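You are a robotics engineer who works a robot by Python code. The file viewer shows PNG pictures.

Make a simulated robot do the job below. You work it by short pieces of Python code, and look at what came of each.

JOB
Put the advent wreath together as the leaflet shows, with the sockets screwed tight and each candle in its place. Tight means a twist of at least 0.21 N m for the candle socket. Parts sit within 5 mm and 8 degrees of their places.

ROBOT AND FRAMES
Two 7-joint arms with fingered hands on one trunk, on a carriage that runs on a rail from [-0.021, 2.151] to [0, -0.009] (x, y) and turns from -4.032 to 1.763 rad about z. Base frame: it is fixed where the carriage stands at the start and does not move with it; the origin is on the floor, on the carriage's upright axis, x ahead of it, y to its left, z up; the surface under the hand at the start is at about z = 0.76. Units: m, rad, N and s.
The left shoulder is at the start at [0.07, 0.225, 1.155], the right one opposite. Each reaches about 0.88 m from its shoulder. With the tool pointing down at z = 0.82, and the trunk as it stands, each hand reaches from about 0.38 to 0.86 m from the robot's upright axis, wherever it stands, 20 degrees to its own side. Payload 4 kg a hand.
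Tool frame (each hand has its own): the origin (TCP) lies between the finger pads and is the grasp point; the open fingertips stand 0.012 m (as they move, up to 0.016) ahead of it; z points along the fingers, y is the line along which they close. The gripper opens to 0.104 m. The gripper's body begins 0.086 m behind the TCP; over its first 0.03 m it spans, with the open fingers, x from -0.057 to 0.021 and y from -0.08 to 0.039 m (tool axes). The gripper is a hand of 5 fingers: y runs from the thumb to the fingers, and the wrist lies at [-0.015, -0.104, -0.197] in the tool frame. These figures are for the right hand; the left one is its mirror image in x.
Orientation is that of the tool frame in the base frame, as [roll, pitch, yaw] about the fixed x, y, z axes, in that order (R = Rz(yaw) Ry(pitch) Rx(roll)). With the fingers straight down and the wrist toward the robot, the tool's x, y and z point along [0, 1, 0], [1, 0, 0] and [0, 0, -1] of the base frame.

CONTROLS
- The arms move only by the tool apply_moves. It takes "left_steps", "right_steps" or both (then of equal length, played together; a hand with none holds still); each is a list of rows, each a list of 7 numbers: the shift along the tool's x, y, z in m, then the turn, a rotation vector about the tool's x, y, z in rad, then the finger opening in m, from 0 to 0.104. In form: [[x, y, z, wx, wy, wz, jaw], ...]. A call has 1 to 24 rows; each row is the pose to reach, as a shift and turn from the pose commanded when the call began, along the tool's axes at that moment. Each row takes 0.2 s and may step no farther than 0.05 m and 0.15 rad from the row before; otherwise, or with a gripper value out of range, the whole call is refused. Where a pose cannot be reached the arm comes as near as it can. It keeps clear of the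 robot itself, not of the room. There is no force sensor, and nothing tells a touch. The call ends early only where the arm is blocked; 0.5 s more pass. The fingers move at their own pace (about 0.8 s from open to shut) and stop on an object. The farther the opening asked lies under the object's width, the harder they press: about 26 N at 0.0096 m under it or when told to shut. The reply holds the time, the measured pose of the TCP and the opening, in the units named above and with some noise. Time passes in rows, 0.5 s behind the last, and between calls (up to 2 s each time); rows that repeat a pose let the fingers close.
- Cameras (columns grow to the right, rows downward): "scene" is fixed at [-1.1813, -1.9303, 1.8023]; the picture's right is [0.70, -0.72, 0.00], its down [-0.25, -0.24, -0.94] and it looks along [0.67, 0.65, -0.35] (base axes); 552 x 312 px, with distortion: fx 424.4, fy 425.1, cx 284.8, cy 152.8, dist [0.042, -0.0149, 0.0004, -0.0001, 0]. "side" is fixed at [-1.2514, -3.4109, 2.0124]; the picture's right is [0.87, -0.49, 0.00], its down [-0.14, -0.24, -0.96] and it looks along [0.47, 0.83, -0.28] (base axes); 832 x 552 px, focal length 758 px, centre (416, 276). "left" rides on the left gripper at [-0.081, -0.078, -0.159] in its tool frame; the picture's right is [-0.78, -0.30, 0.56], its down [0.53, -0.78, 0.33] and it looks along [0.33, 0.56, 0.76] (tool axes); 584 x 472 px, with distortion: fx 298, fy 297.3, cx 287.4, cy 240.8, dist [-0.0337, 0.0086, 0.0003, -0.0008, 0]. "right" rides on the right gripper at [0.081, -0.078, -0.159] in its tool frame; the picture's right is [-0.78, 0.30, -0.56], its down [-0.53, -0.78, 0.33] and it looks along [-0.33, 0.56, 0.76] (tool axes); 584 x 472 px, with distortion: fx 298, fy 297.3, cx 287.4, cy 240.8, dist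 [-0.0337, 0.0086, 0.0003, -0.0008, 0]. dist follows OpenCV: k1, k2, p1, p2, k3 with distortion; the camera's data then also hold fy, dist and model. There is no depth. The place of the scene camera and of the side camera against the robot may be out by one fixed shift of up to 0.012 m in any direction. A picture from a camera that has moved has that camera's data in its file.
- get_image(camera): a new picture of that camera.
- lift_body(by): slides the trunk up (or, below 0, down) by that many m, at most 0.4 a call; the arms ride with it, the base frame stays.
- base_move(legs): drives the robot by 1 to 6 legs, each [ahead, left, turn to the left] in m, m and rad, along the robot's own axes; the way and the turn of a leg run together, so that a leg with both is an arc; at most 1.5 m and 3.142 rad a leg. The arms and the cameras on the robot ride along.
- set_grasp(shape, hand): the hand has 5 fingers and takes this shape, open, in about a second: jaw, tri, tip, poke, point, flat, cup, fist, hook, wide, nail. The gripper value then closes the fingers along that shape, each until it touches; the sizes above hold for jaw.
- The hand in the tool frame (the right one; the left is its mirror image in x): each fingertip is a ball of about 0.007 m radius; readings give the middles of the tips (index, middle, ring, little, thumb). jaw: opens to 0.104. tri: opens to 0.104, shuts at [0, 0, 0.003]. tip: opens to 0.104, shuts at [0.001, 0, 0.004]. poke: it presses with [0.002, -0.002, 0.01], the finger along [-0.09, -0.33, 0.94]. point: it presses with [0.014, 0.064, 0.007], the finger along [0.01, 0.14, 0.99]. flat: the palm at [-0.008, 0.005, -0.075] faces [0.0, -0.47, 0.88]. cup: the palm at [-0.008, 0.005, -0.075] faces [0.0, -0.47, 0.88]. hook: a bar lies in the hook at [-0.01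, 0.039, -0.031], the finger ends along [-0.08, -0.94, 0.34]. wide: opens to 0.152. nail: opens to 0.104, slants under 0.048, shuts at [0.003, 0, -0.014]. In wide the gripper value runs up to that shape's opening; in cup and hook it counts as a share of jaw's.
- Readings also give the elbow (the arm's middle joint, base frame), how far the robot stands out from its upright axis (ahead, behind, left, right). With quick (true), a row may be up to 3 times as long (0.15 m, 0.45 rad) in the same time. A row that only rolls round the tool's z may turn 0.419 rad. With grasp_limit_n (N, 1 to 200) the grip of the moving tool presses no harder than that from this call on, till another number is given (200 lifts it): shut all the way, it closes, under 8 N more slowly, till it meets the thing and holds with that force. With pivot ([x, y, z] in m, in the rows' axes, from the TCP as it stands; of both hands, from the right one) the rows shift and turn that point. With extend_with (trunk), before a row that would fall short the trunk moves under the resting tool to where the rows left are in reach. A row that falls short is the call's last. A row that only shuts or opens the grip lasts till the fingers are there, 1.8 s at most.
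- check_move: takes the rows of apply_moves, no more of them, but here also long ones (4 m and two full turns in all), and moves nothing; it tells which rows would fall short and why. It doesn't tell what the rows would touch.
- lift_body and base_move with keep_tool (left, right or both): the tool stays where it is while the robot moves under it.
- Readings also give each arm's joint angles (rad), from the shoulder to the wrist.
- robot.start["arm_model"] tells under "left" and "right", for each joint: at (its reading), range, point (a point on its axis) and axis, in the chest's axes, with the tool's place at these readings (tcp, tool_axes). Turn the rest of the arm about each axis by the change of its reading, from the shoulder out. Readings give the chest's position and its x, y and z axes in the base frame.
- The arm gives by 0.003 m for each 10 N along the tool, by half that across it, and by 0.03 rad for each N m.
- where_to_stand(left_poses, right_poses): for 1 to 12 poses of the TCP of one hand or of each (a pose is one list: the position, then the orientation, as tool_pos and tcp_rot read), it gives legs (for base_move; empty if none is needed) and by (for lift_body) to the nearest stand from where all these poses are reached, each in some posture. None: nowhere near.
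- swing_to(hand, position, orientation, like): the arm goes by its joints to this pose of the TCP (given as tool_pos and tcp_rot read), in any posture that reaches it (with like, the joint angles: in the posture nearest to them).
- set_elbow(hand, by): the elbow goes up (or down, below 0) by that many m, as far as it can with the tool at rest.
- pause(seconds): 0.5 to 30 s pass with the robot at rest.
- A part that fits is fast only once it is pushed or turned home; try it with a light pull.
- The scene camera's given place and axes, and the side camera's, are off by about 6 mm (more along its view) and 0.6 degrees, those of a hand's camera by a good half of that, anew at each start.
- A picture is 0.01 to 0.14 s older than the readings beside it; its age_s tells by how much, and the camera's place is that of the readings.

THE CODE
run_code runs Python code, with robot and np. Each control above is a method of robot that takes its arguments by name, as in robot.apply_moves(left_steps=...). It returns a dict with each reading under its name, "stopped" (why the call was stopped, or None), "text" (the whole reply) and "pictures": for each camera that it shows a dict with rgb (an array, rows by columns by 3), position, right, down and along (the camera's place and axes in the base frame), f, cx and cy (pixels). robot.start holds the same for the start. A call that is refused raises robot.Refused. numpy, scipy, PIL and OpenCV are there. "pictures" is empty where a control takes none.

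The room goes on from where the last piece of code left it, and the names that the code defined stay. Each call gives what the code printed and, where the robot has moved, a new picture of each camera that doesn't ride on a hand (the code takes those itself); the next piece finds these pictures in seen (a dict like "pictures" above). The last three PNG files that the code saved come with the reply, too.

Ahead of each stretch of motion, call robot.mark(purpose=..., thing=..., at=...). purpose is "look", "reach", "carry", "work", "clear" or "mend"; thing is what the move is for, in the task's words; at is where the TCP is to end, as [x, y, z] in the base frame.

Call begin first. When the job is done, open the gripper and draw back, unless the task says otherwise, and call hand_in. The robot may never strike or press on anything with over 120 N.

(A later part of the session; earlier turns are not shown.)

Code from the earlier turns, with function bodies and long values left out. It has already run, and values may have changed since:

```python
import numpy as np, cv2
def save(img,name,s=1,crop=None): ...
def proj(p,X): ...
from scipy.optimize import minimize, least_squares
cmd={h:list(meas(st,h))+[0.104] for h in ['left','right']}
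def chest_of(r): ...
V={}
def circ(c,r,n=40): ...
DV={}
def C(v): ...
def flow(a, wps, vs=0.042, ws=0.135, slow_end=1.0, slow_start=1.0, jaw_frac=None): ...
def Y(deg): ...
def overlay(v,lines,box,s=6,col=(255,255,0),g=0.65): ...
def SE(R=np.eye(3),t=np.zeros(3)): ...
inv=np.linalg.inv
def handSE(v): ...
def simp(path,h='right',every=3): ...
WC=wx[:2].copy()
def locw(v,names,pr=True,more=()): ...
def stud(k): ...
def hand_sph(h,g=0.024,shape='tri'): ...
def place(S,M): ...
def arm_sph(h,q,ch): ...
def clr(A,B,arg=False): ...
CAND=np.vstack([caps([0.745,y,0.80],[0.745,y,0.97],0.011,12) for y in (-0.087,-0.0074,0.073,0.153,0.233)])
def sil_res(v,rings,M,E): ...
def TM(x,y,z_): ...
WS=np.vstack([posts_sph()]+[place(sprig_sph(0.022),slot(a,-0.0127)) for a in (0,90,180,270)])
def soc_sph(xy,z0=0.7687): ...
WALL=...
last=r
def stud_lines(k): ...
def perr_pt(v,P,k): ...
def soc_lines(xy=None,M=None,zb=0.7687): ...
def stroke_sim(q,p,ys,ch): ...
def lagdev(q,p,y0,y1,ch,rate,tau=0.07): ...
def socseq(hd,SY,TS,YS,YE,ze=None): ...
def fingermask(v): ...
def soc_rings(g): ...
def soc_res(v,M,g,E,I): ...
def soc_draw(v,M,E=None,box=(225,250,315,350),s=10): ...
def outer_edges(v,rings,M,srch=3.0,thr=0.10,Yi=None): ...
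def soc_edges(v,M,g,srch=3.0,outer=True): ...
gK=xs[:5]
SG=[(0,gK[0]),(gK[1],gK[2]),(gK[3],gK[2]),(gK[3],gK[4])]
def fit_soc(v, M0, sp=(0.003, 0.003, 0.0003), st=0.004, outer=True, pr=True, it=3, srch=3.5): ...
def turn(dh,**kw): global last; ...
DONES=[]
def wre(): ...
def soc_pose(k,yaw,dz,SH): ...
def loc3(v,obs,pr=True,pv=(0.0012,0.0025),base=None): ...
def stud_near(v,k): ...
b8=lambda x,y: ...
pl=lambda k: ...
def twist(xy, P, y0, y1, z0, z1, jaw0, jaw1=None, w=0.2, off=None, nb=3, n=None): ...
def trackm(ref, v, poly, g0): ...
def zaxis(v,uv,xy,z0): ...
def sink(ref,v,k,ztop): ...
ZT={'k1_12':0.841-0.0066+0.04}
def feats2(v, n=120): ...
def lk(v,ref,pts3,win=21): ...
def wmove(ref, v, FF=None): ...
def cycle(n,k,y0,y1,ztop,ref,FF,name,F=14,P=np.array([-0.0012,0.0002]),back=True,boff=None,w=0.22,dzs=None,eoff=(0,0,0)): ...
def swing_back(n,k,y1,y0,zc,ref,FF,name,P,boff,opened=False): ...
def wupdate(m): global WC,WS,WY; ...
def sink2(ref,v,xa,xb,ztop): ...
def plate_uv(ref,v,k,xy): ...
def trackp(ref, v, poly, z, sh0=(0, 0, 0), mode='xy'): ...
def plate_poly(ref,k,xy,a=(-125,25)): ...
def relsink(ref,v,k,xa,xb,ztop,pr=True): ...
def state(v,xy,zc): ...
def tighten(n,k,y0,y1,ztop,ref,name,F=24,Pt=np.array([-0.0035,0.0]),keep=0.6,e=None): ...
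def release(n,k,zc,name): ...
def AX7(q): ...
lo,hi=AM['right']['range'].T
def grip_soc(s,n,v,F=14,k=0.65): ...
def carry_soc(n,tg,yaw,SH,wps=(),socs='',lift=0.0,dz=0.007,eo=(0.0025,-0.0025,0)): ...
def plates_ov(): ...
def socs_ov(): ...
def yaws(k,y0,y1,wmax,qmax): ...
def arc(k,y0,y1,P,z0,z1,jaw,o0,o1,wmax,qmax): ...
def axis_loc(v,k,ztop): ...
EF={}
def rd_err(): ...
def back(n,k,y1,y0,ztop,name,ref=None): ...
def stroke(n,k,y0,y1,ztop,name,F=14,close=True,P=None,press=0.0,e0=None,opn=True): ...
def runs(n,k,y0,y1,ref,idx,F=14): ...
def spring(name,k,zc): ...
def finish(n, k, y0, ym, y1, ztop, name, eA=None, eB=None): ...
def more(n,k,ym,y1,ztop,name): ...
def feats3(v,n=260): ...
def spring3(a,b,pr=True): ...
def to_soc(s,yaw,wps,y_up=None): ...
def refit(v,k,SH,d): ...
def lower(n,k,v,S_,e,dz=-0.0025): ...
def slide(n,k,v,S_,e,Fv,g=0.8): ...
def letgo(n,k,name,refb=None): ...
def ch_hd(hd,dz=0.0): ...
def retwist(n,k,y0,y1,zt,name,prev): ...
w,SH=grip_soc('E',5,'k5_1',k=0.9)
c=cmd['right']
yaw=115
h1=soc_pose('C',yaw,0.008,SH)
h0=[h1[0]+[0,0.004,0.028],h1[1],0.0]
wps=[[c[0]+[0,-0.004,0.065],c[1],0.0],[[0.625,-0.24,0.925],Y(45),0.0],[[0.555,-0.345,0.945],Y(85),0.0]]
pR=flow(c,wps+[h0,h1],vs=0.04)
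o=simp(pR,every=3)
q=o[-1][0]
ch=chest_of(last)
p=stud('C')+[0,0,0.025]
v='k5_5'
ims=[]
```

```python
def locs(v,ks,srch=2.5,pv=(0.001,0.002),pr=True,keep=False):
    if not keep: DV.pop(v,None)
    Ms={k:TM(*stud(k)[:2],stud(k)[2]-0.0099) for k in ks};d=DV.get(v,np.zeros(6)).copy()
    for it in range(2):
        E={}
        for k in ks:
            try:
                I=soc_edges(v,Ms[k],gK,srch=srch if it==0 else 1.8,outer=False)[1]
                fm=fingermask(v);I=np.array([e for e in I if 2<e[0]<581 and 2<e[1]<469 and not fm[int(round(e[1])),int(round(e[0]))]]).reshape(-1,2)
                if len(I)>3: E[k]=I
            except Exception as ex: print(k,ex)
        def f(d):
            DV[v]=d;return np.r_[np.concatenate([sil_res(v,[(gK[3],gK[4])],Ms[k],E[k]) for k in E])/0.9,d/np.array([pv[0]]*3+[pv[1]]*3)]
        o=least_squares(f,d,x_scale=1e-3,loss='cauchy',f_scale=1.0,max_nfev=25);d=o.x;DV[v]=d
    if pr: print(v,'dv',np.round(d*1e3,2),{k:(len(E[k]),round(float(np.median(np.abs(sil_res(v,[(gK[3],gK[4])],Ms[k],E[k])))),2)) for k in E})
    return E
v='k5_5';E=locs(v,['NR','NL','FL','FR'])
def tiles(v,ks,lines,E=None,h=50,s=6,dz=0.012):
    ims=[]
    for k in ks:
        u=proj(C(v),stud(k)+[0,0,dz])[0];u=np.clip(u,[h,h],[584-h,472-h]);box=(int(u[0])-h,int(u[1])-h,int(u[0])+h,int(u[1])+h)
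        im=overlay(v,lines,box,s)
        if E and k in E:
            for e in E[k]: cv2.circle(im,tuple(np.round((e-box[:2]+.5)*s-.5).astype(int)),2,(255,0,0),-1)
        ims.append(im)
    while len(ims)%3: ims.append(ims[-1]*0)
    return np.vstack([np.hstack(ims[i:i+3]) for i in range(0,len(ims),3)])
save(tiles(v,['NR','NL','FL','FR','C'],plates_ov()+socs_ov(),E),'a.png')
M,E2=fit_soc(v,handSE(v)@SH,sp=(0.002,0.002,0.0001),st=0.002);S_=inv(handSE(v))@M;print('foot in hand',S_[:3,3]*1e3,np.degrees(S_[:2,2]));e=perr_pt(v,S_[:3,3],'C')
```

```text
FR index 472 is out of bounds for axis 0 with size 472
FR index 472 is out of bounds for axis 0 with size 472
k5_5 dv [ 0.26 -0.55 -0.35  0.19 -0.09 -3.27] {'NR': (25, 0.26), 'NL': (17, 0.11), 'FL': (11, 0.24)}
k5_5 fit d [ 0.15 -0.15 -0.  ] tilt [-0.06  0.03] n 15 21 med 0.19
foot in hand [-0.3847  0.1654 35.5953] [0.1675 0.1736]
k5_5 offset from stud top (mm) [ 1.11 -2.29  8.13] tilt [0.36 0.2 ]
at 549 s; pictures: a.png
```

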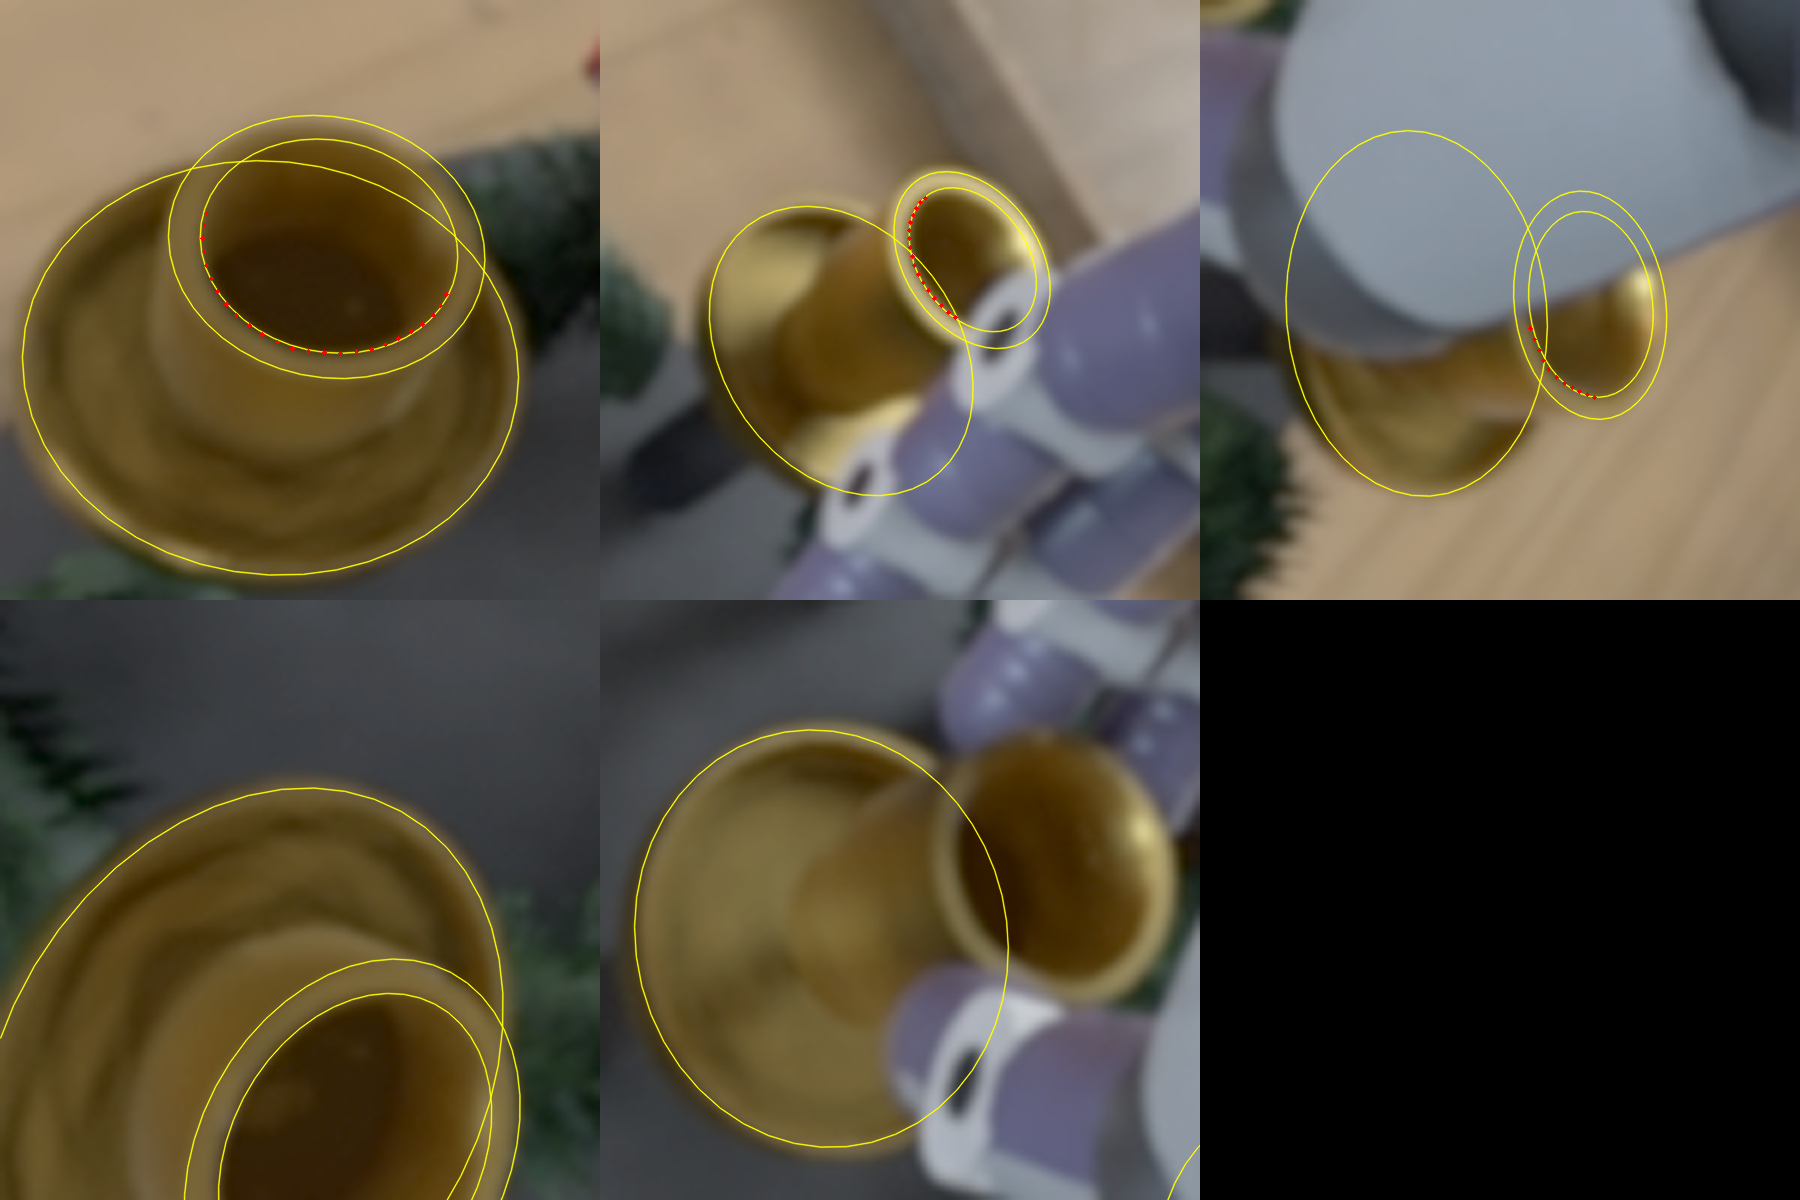

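```python
w,e2,Fv=lower(5,'C','k5_5',S_,e)
```

```text
right pos [ 0.5151 -0.4201  0.8965] err mm [ 3.4 -4.1  2. ] rot err [ 0.004 -0.004  0.001] gap 0.0216 q [1.173, 0.777, -1.232, 0.881, 1.871, -1.777, -2.115]
k5_6 n 50 d [-0.51 -0.24 -0.2  -0.69  1.1  -2.11] med res 0.19
k5_6 offset from stud top (mm) [ 0.16 -0.06 -2.55] tilt [0.43 0.16]
[[0.0087, 0.0175, 0.0037], [-0.0092, 0.0168, 0.0045], [-0.0252, -0.0043, -0.0654], [-0.0369, -0.005, -0.0713], [-0.0005, -0.0196, 0.0026]]
at 550 s; pictures: scene, side, c.png
```

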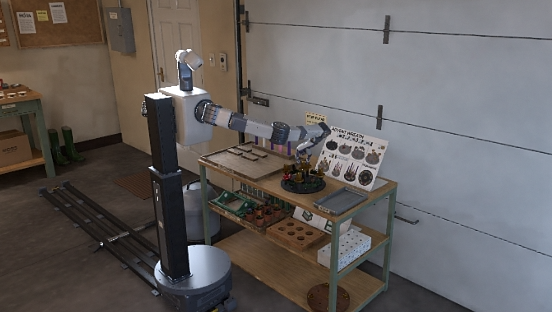

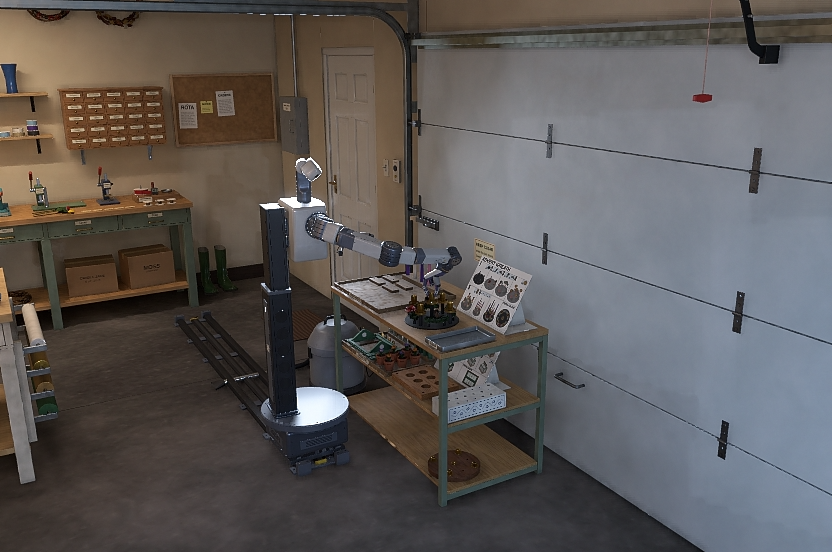

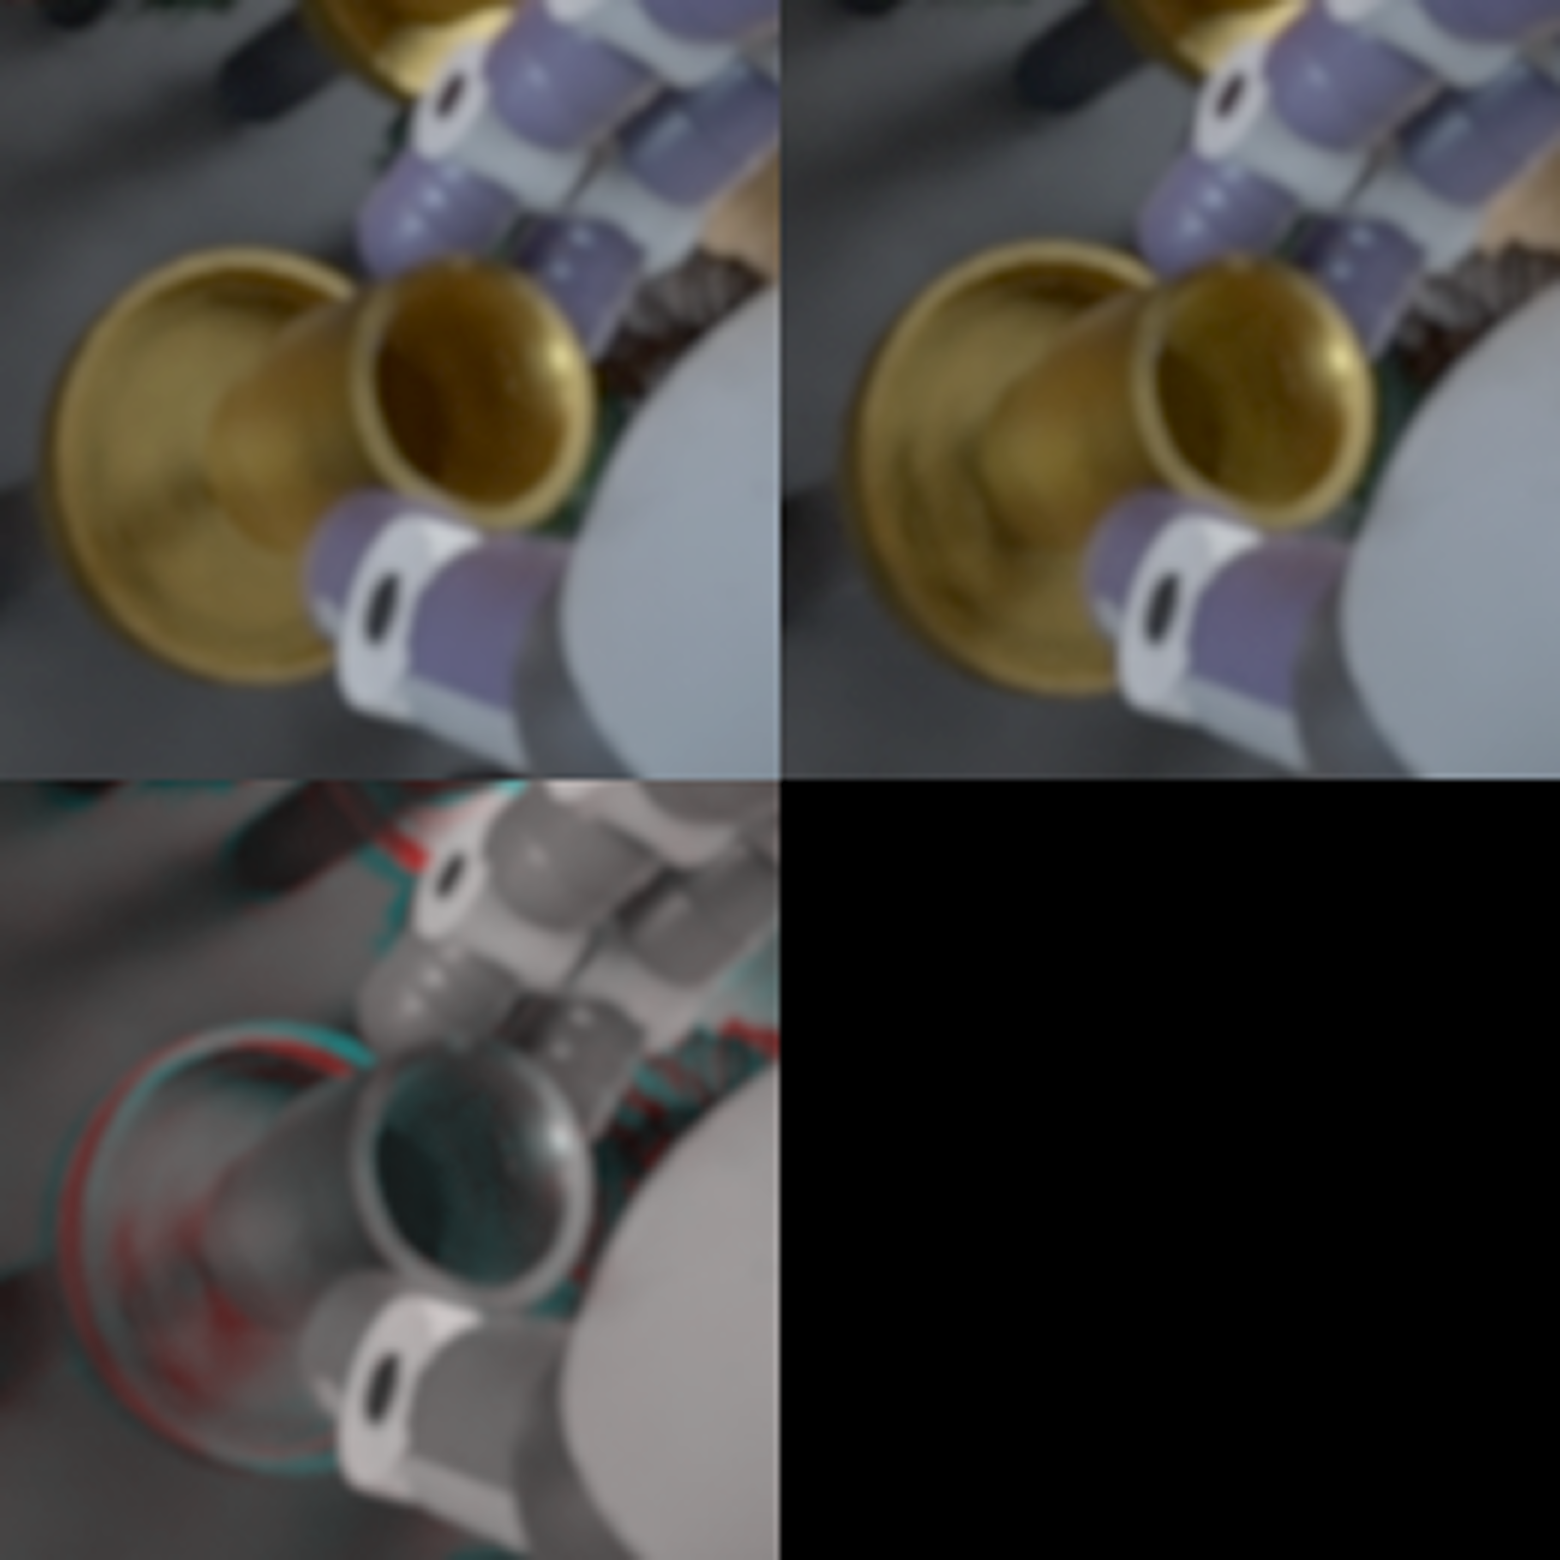

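```python
efree=handSE('k5_6')[:3,3]-cmd['right'][0];print(efree*1e3)
w,e3=slide(5,'C','k5_5',S_,e2,Fv)
```

```text
[ 2.8393 -5.6011  1.583 ]
right pos [ 0.515  -0.4206  0.8923] err mm [ 3.5 -4.6  4.3] rot err [ 0.003 -0.005  0.001] gap 0.0216 q [1.168, 0.773, -1.232, 0.876, 1.868, -1.772, -2.119]
k5_7 n 52 d [-1.52 -0.33 -0.4  -0.31  2.64 -2.09] med res 0.17
k5_7 offset from stud top (mm) [-0.07 -0.28 -5.4 ] tilt [0.51 0.16]
[[0.0087, 0.0175, 0.0037], [-0.0094, 0.0158, 0.0024], [-0.0252, -0.0043, -0.0654], [-0.0369, -0.005, -0.0713], [-0.0005, -0.0196, 0.0026]] [ 2.69 -5.87  5.18]
axis [-0.8212  0.3144 10.1985]
at 551 s; pictures: scene, side, c.png
```

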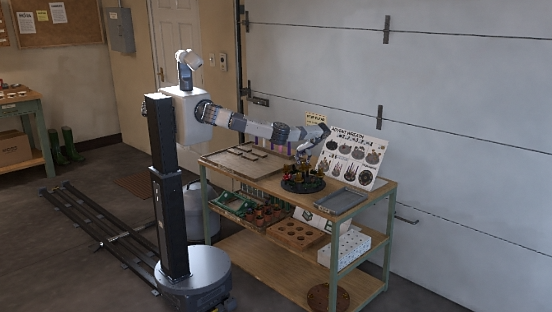

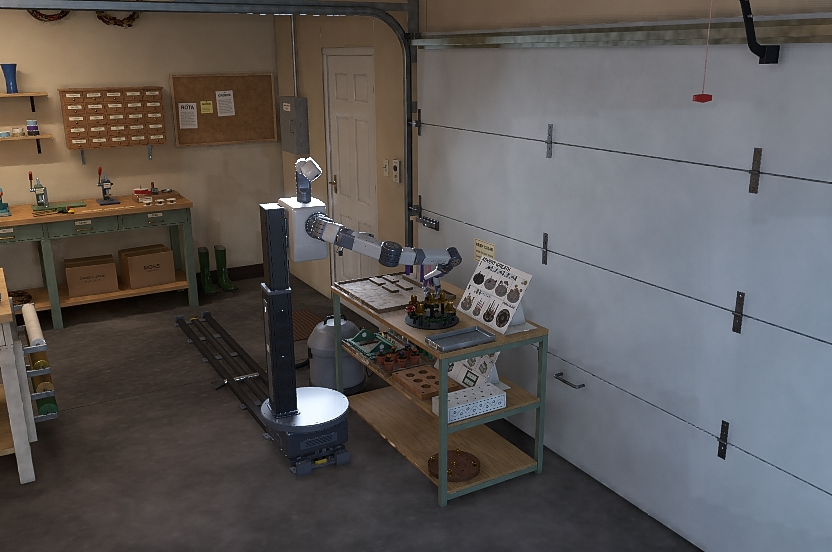

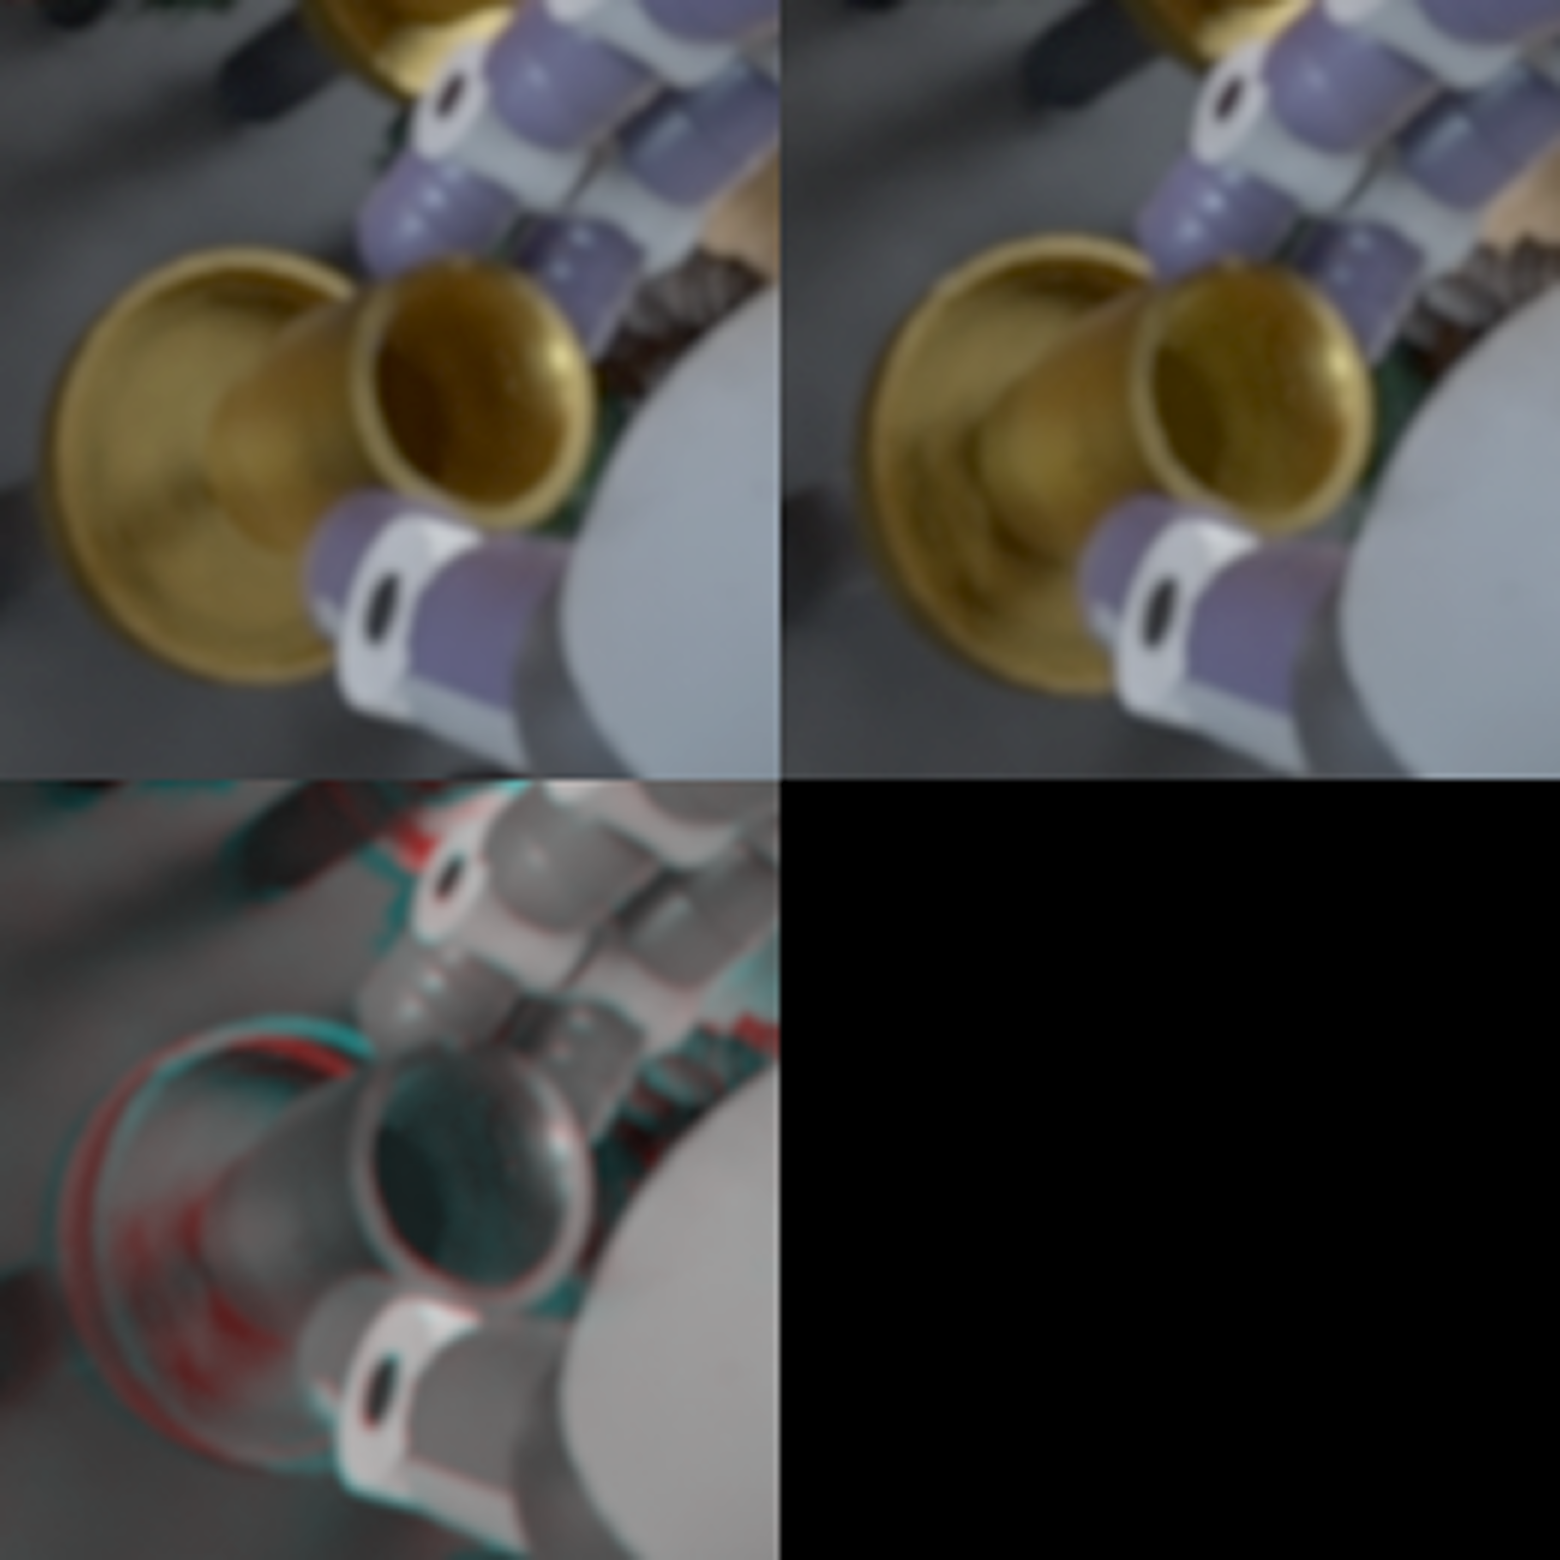

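```python
y0,y1=121,-79
EF['C',y0]=np.array([0.0028,-0.0054,0.0016]);EF['C',y1]=np.array([0.003,-0.0027,0.0018])
print(cmd['right'][0],np.r_[stud('C')[:2],0.8995-0.0072-0.003]-cmd['right'][1]@np.r_[-0.0007,0.0003,0]-EF['C',y0]);print(yaws('C',y0,y1,0.24,0.42))
r=stroke(5,'C',y0,y1,0.8995,'k5_8',close=False,P=np.array([-0.0007,0.0003]),press=0.003)
save(np.hstack([overlay(v_,[],(205,240,325,360),5) for v_ in ('k5_7','k5_8a','k5_8b')]),'a.png')
```

```text
[ 0.5115 -0.416   0.888 ] [ 0.5116 -0.4164  0.8877]
(array([114.2136, 100.6409,  87.0682,  73.4955,  59.9228,  46.3501,  32.841 ,  20.7021,   8.9239,  -4.3501, -17.9228, -31.4955, -45.0682, -58.6409, -72.2136,
       -79.    ]), np.float64(0.1989595459110769))
right pos [ 0.5132 -0.4204  0.8919] err mm [ 0.7 -2.4  3. ] rot err [-0.004 -0.004  0.004] gap 0.0216 q [0.92, 0.883, -1.124, 1.709, 0.569, -1.812, 1.953]
rows 16 tips [[8.7, 17.5, 3.7], [-9.4, 15.8, 2.4], [-0.5, -19.6, 2.6]]
spring mrad [-0.4 -1.2  5.5] about hand axis 3.7 shift [0.1 0.2 1.7] free err [ 2.  -2.5  0.8] n 62
at 555 s; pictures: scene, side, a.png
```

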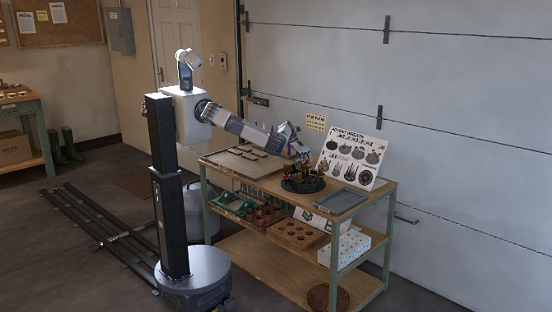

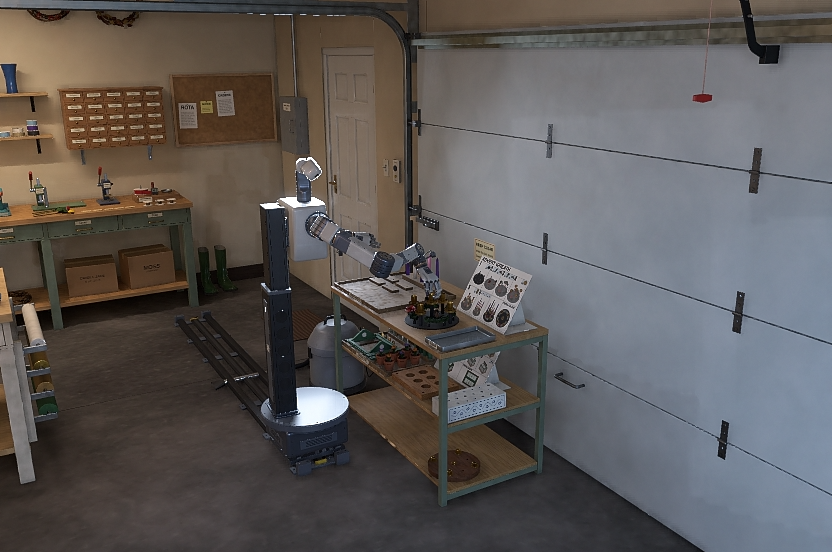

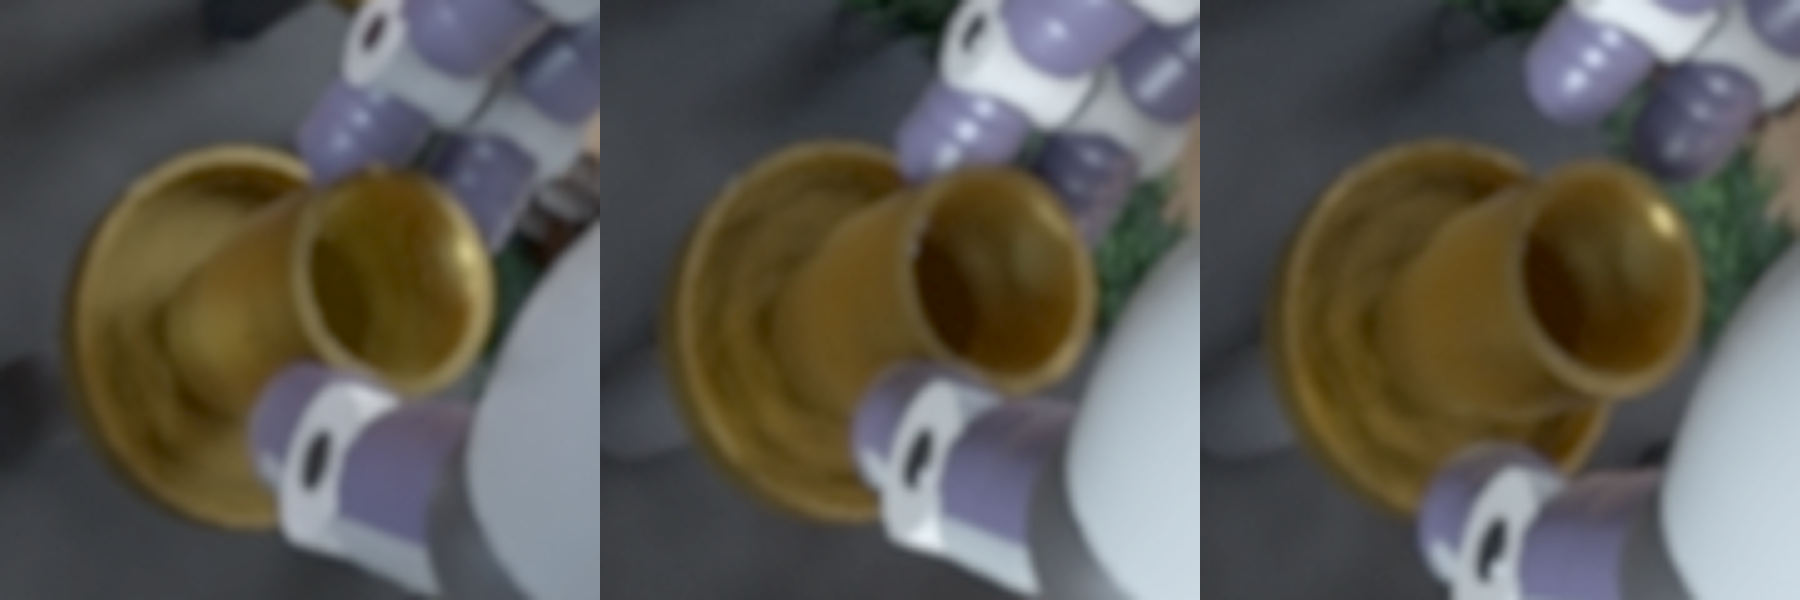

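```python
r=back(5,'C',y1,y0,0.8965,'k5_8');ZT['k5_8']=0.8965
E=locs('k5_8',['NR','NL','FL']);M,E2=fit_soc('k5_8',TM(*stud('C')[:2],0.8965-0.04),st=0.0005,sp=(0.0002,0.0002,0.003));print('top',M[2,3]+0.04)
axis_loc('k5_8','C',0.8965);print(EF['C',y0],EF['C',y1])
```

```text
right pos [ 0.5124 -0.4198  0.8887] err mm [ 1.9 -3.1  1. ] rot err [ 0.003 -0.009  0.002] gap 0.0449 q [1.185, 0.784, -1.3, 0.883, 1.913, -1.738, -2.131]
k5_8 camera shift [-0.76  0.39  0.  ] n 8 22
axis in hand [-1.68 -1.71  1.38] err [ 2.  -3.9  3. ] elbow [0.2648, -0.4771, 1.1449]
k5_8 dv [-0.47 -0.52 -0.12  0.28 -0.79 -4.04] {'NR': (24, 0.22), 'NL': (12, 0.12), 'FL': (12, 0.06)}
k5_8 fit d [ 0.12 -0.   -0.91] tilt [-0. -0.] n 9 22 med 0.18
top 0.8955865711960613
k5_8 camera shift [-0.76  0.39  0.  ] n 8 22
[ 0.002  -0.0039  0.003 ] [ 0.0026 -0.0026  0.0014]
at 558 s; pictures: scene, side, b.png
```

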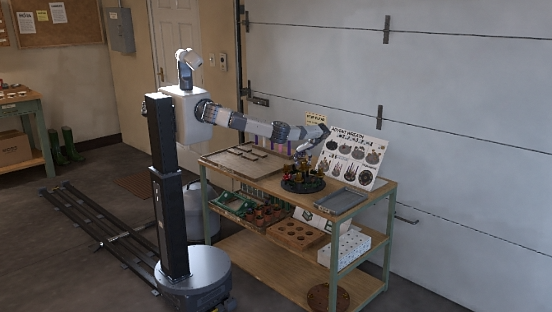

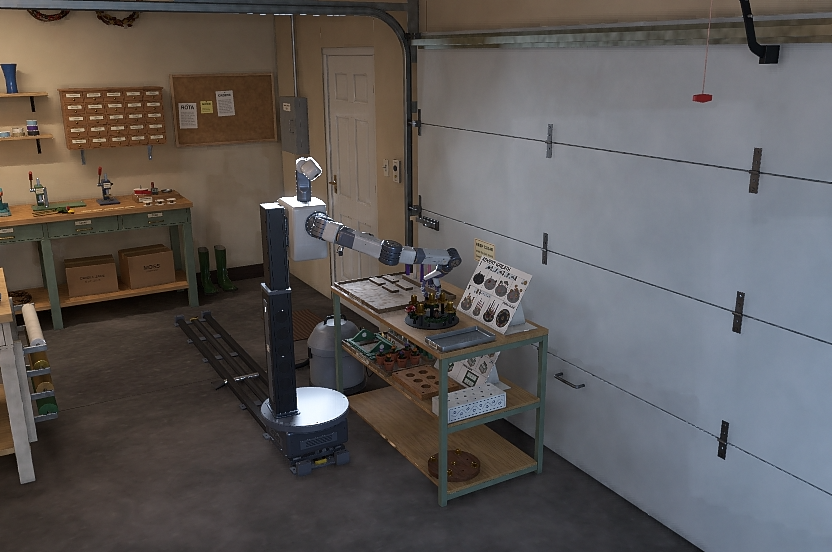

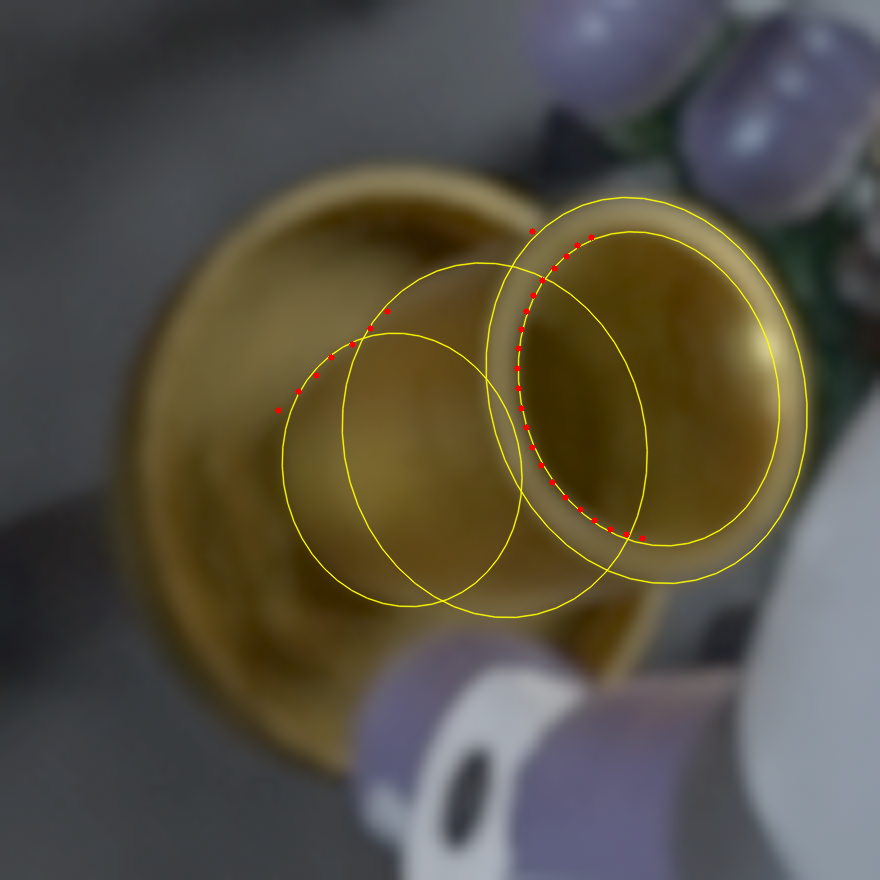

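```python
ref,ok=runs(5,'C',y0,y1,'k5_8',(9,10));print(ref,ok,{k:round(v,5) for k,v in ZT.items() if k.startswith('k5')})
save(np.hstack([overlay(v_,[],(205,240,325,360),5) for v_ in ('k5_9a','k5_10a',ref)]),'a.png')
```

```text
right pos [ 0.518  -0.4218  0.8891] err mm [ 4.  -3.6  1.9] rot err [-0.006 -0.006  0.002] gap 0.0203 q [1.004, 0.897, -1.25, 1.693, 0.625, -1.77, 2.007]
rows 16 tips [[8.5, 13.6, 4.4], [-8.5, 16.2, 3.7], [-1.0, -21.3, 3.8]]
spring mrad [ 5.5 -6.8 -1.8] about hand axis -5.5 shift [ 0.8 -1.8 -0.4] free err [ 3.1 -1.8  2. ] n 64
right pos [ 0.516  -0.4208  0.8871] err mm [ 4.7 -2.6  1.5] rot err [ 0.003 -0.005  0.004] gap 0.0435 q [1.218, 0.777, -1.363, 0.86, 1.953, -1.73, -2.149]
k5_9 n 53 d [ 0.81 -1.21 -1.07 -3.07  1.55  0.36] med res 0.09
axis in hand [-0.86  0.53 -0.21] err [ 3.1 -3.8  2.8] elbow [0.2674, -0.4759, 1.1503]
rel k5_8->k5_9 dz -0.79 mm plate shift [0.06 0.07] rim shift [-0.23 -0.46] off-line [0.07 0.21] res 1.0 0.9
sink k5_8->k5_9 dz -0.69 mm off-line px [0.06 0.17] res 1.0 scale -0.002
right pos [ 0.515  -0.422   0.8877] err mm [ 1.2 -3.5  1.5] rot err [ 0.002 -0.003  0.003] gap 0.0196 q [1.03, 0.911, -1.286, 1.7, 0.654, -1.754, 2.019]
rows 16 tips [[9.3, 14.2, 4.6], [-9.0, 14.9, 3.9], [0.5, -19.9, 3.5]]
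spring mrad [-0.6 -2.7  0.6] about hand axis -1.1 shift [ 2.3 -0.7 -0.6] free err [ 2.1 -3.4  2. ] n 65
right pos [ 0.5136 -0.4204  0.8873] err mm [ 3.4 -2.2  2.2] rot err [ 0.008 -0.003 -0.002] gap 0.0434 q [1.222, 0.785, -1.382, 0.867, 1.972, -1.717, -2.147]
k5_10 n 54 d [ 0.46  0.79  0.48  2.91 -2.12 -0.19] med res 0.06
axis in hand [-1.56 -0.74 -0.48] err [ 2.9 -3.1  2.3] elbow [0.2692, -0.481, 1.1524]
rel k5_9->k5_10 dz -0.84 mm plate shift [ 0.06 -0.05] rim shift [-0.07 -0.67] off-line [-0.02 -0.07] res 0.9 0.8
sink k5_9->k5_10 dz -0.91 mm off-line px [-0.03 -0.09] res 0.8 scale -0.002
k5_10 True {'k5_8': 0.8965, 'k5_9': np.float64(0.89576), 'k5_10': np.float64(0.89489)}
at 577 s; pictures: scene, side, a.png
```

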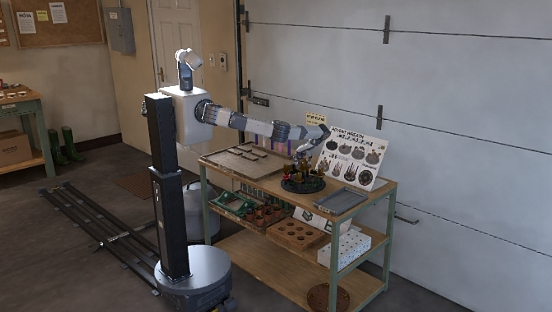

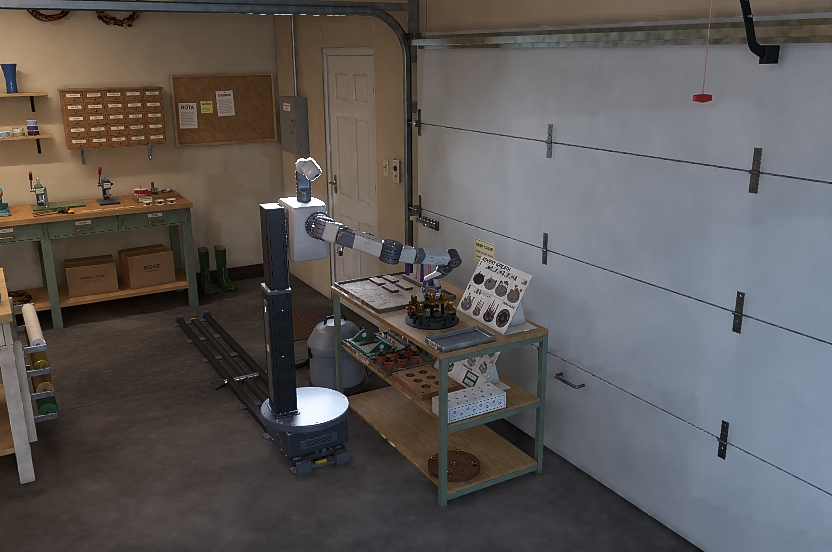

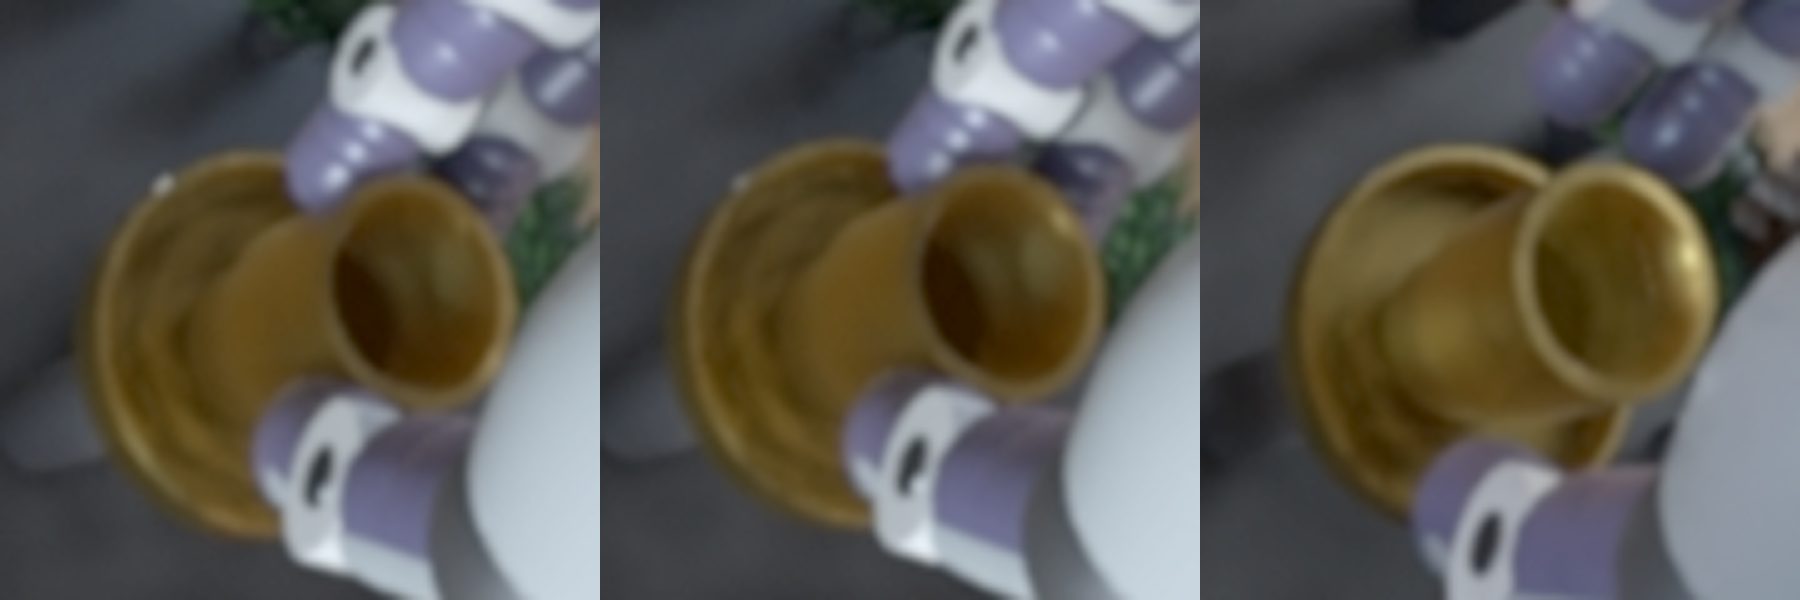

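```python
ref,ok=runs(5,'C',y0,y1,ref,(11,12));print(ref,ok,{k:round(v,5) for k,v in ZT.items() if k.startswith('k5')})
save(np.hstack([overlay(v_,[],(205,240,325,360),5) for v_ in ('k5_11a','k5_12a' if 'k5_12a' in V else ref,ref)]),'a.png')
```

```text
right pos [ 0.5178 -0.4224  0.8858] err mm [ 3.7 -4.3  0.6] rot err [-0.004 -0.003  0.   ] gap 0.0179 q [1.056, 0.906, -1.321, 1.691, 0.661, -1.747, 2.035]
rows 16 tips [[8.9, 14.0, 3.1], [-8.2, 17.4, 4.0], [0.2, -20.7, 3.3]]
spring mrad [ 1.2 -6.   1. ] about hand axis -2.8 shift [ 0.7 -0.8  0.1] free err [ 3.1 -2.6  1.8] n 62
right pos [ 0.5133 -0.4218  0.8865] err mm [ 2.9 -2.8  1.8] rot err [ 0.002 -0.004  0.001] gap 0.0437 q [1.218, 0.78, -1.386, 0.86, 1.965, -1.714, -2.155]
k5_11 n 54 d [-1.51  0.26  0.02  0.19  0.83  1.86] med res 0.09
axis in hand [-1.88  0.32  0.55] err [ 3.  -3.4  2.8] elbow [0.2693, -0.4775, 1.1532]
rel k5_10->k5_11 dz -0.43 mm plate shift [-0.05 -0.04] rim shift [-0.15 -0.34] off-line [0.01 0.02] res 1.0 0.8
sink k5_10->k5_11 dz -0.49 mm off-line px [0.02 0.07] res 0.9 scale -0.002
right pos [ 0.5166 -0.4205  0.8863] err mm [ 2.7 -2.4  1.5] rot err [-0.002 -0.004  0.002] gap 0.0201 q [1.093, 0.913, -1.379, 1.695, 0.688, -1.73, 2.061]
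rows 16 tips [[9.1, 16.0, 3.9], [-9.6, 18.3, 4.2], [-1.1, -19.2, 2.7]]
spring mrad [ 3.4 -5.2  2.6] about hand axis -1.0 shift [ 0.1 -0.2 -0.3] free err [ 2.7 -2.2  1.7] n 63
right pos [ 0.5131 -0.4221  0.886 ] err mm [ 2.8 -3.4  2.3] rot err [ 0.001 -0.003  0.006] gap 0.0435 q [1.243, 0.778, -1.433, 0.855, 1.995, -1.709, -2.162]
k5_12 n 54 d [ 1.89 -1.26  0.24 -0.55 -0.89 -0.66] med res 0.09
axis in hand [-2.07  0.55  0.  ] err [ 3.1 -4.   2.8] elbow [0.272, -0.4775, 1.1552]
rel k5_11->k5_12 dz -0.77 mm plate shift [-0.1  -0.01] rim shift [-0.3  -0.55] off-line [0.03 0.08] res 0.8 0.8
sink k5_11->k5_12 dz -0.81 mm off-line px [0.09 0.25] res 0.6 scale -0.003
k5_12 True {'k5_8': 0.8965, 'k5_9': np.float64(0.89576), 'k5_10': np.float64(0.89489), 'k5_11': np.float64(0.89443), 'k5_12': np.float64(0.89364)}
at 595 s; pictures: scene, side, a.png
```

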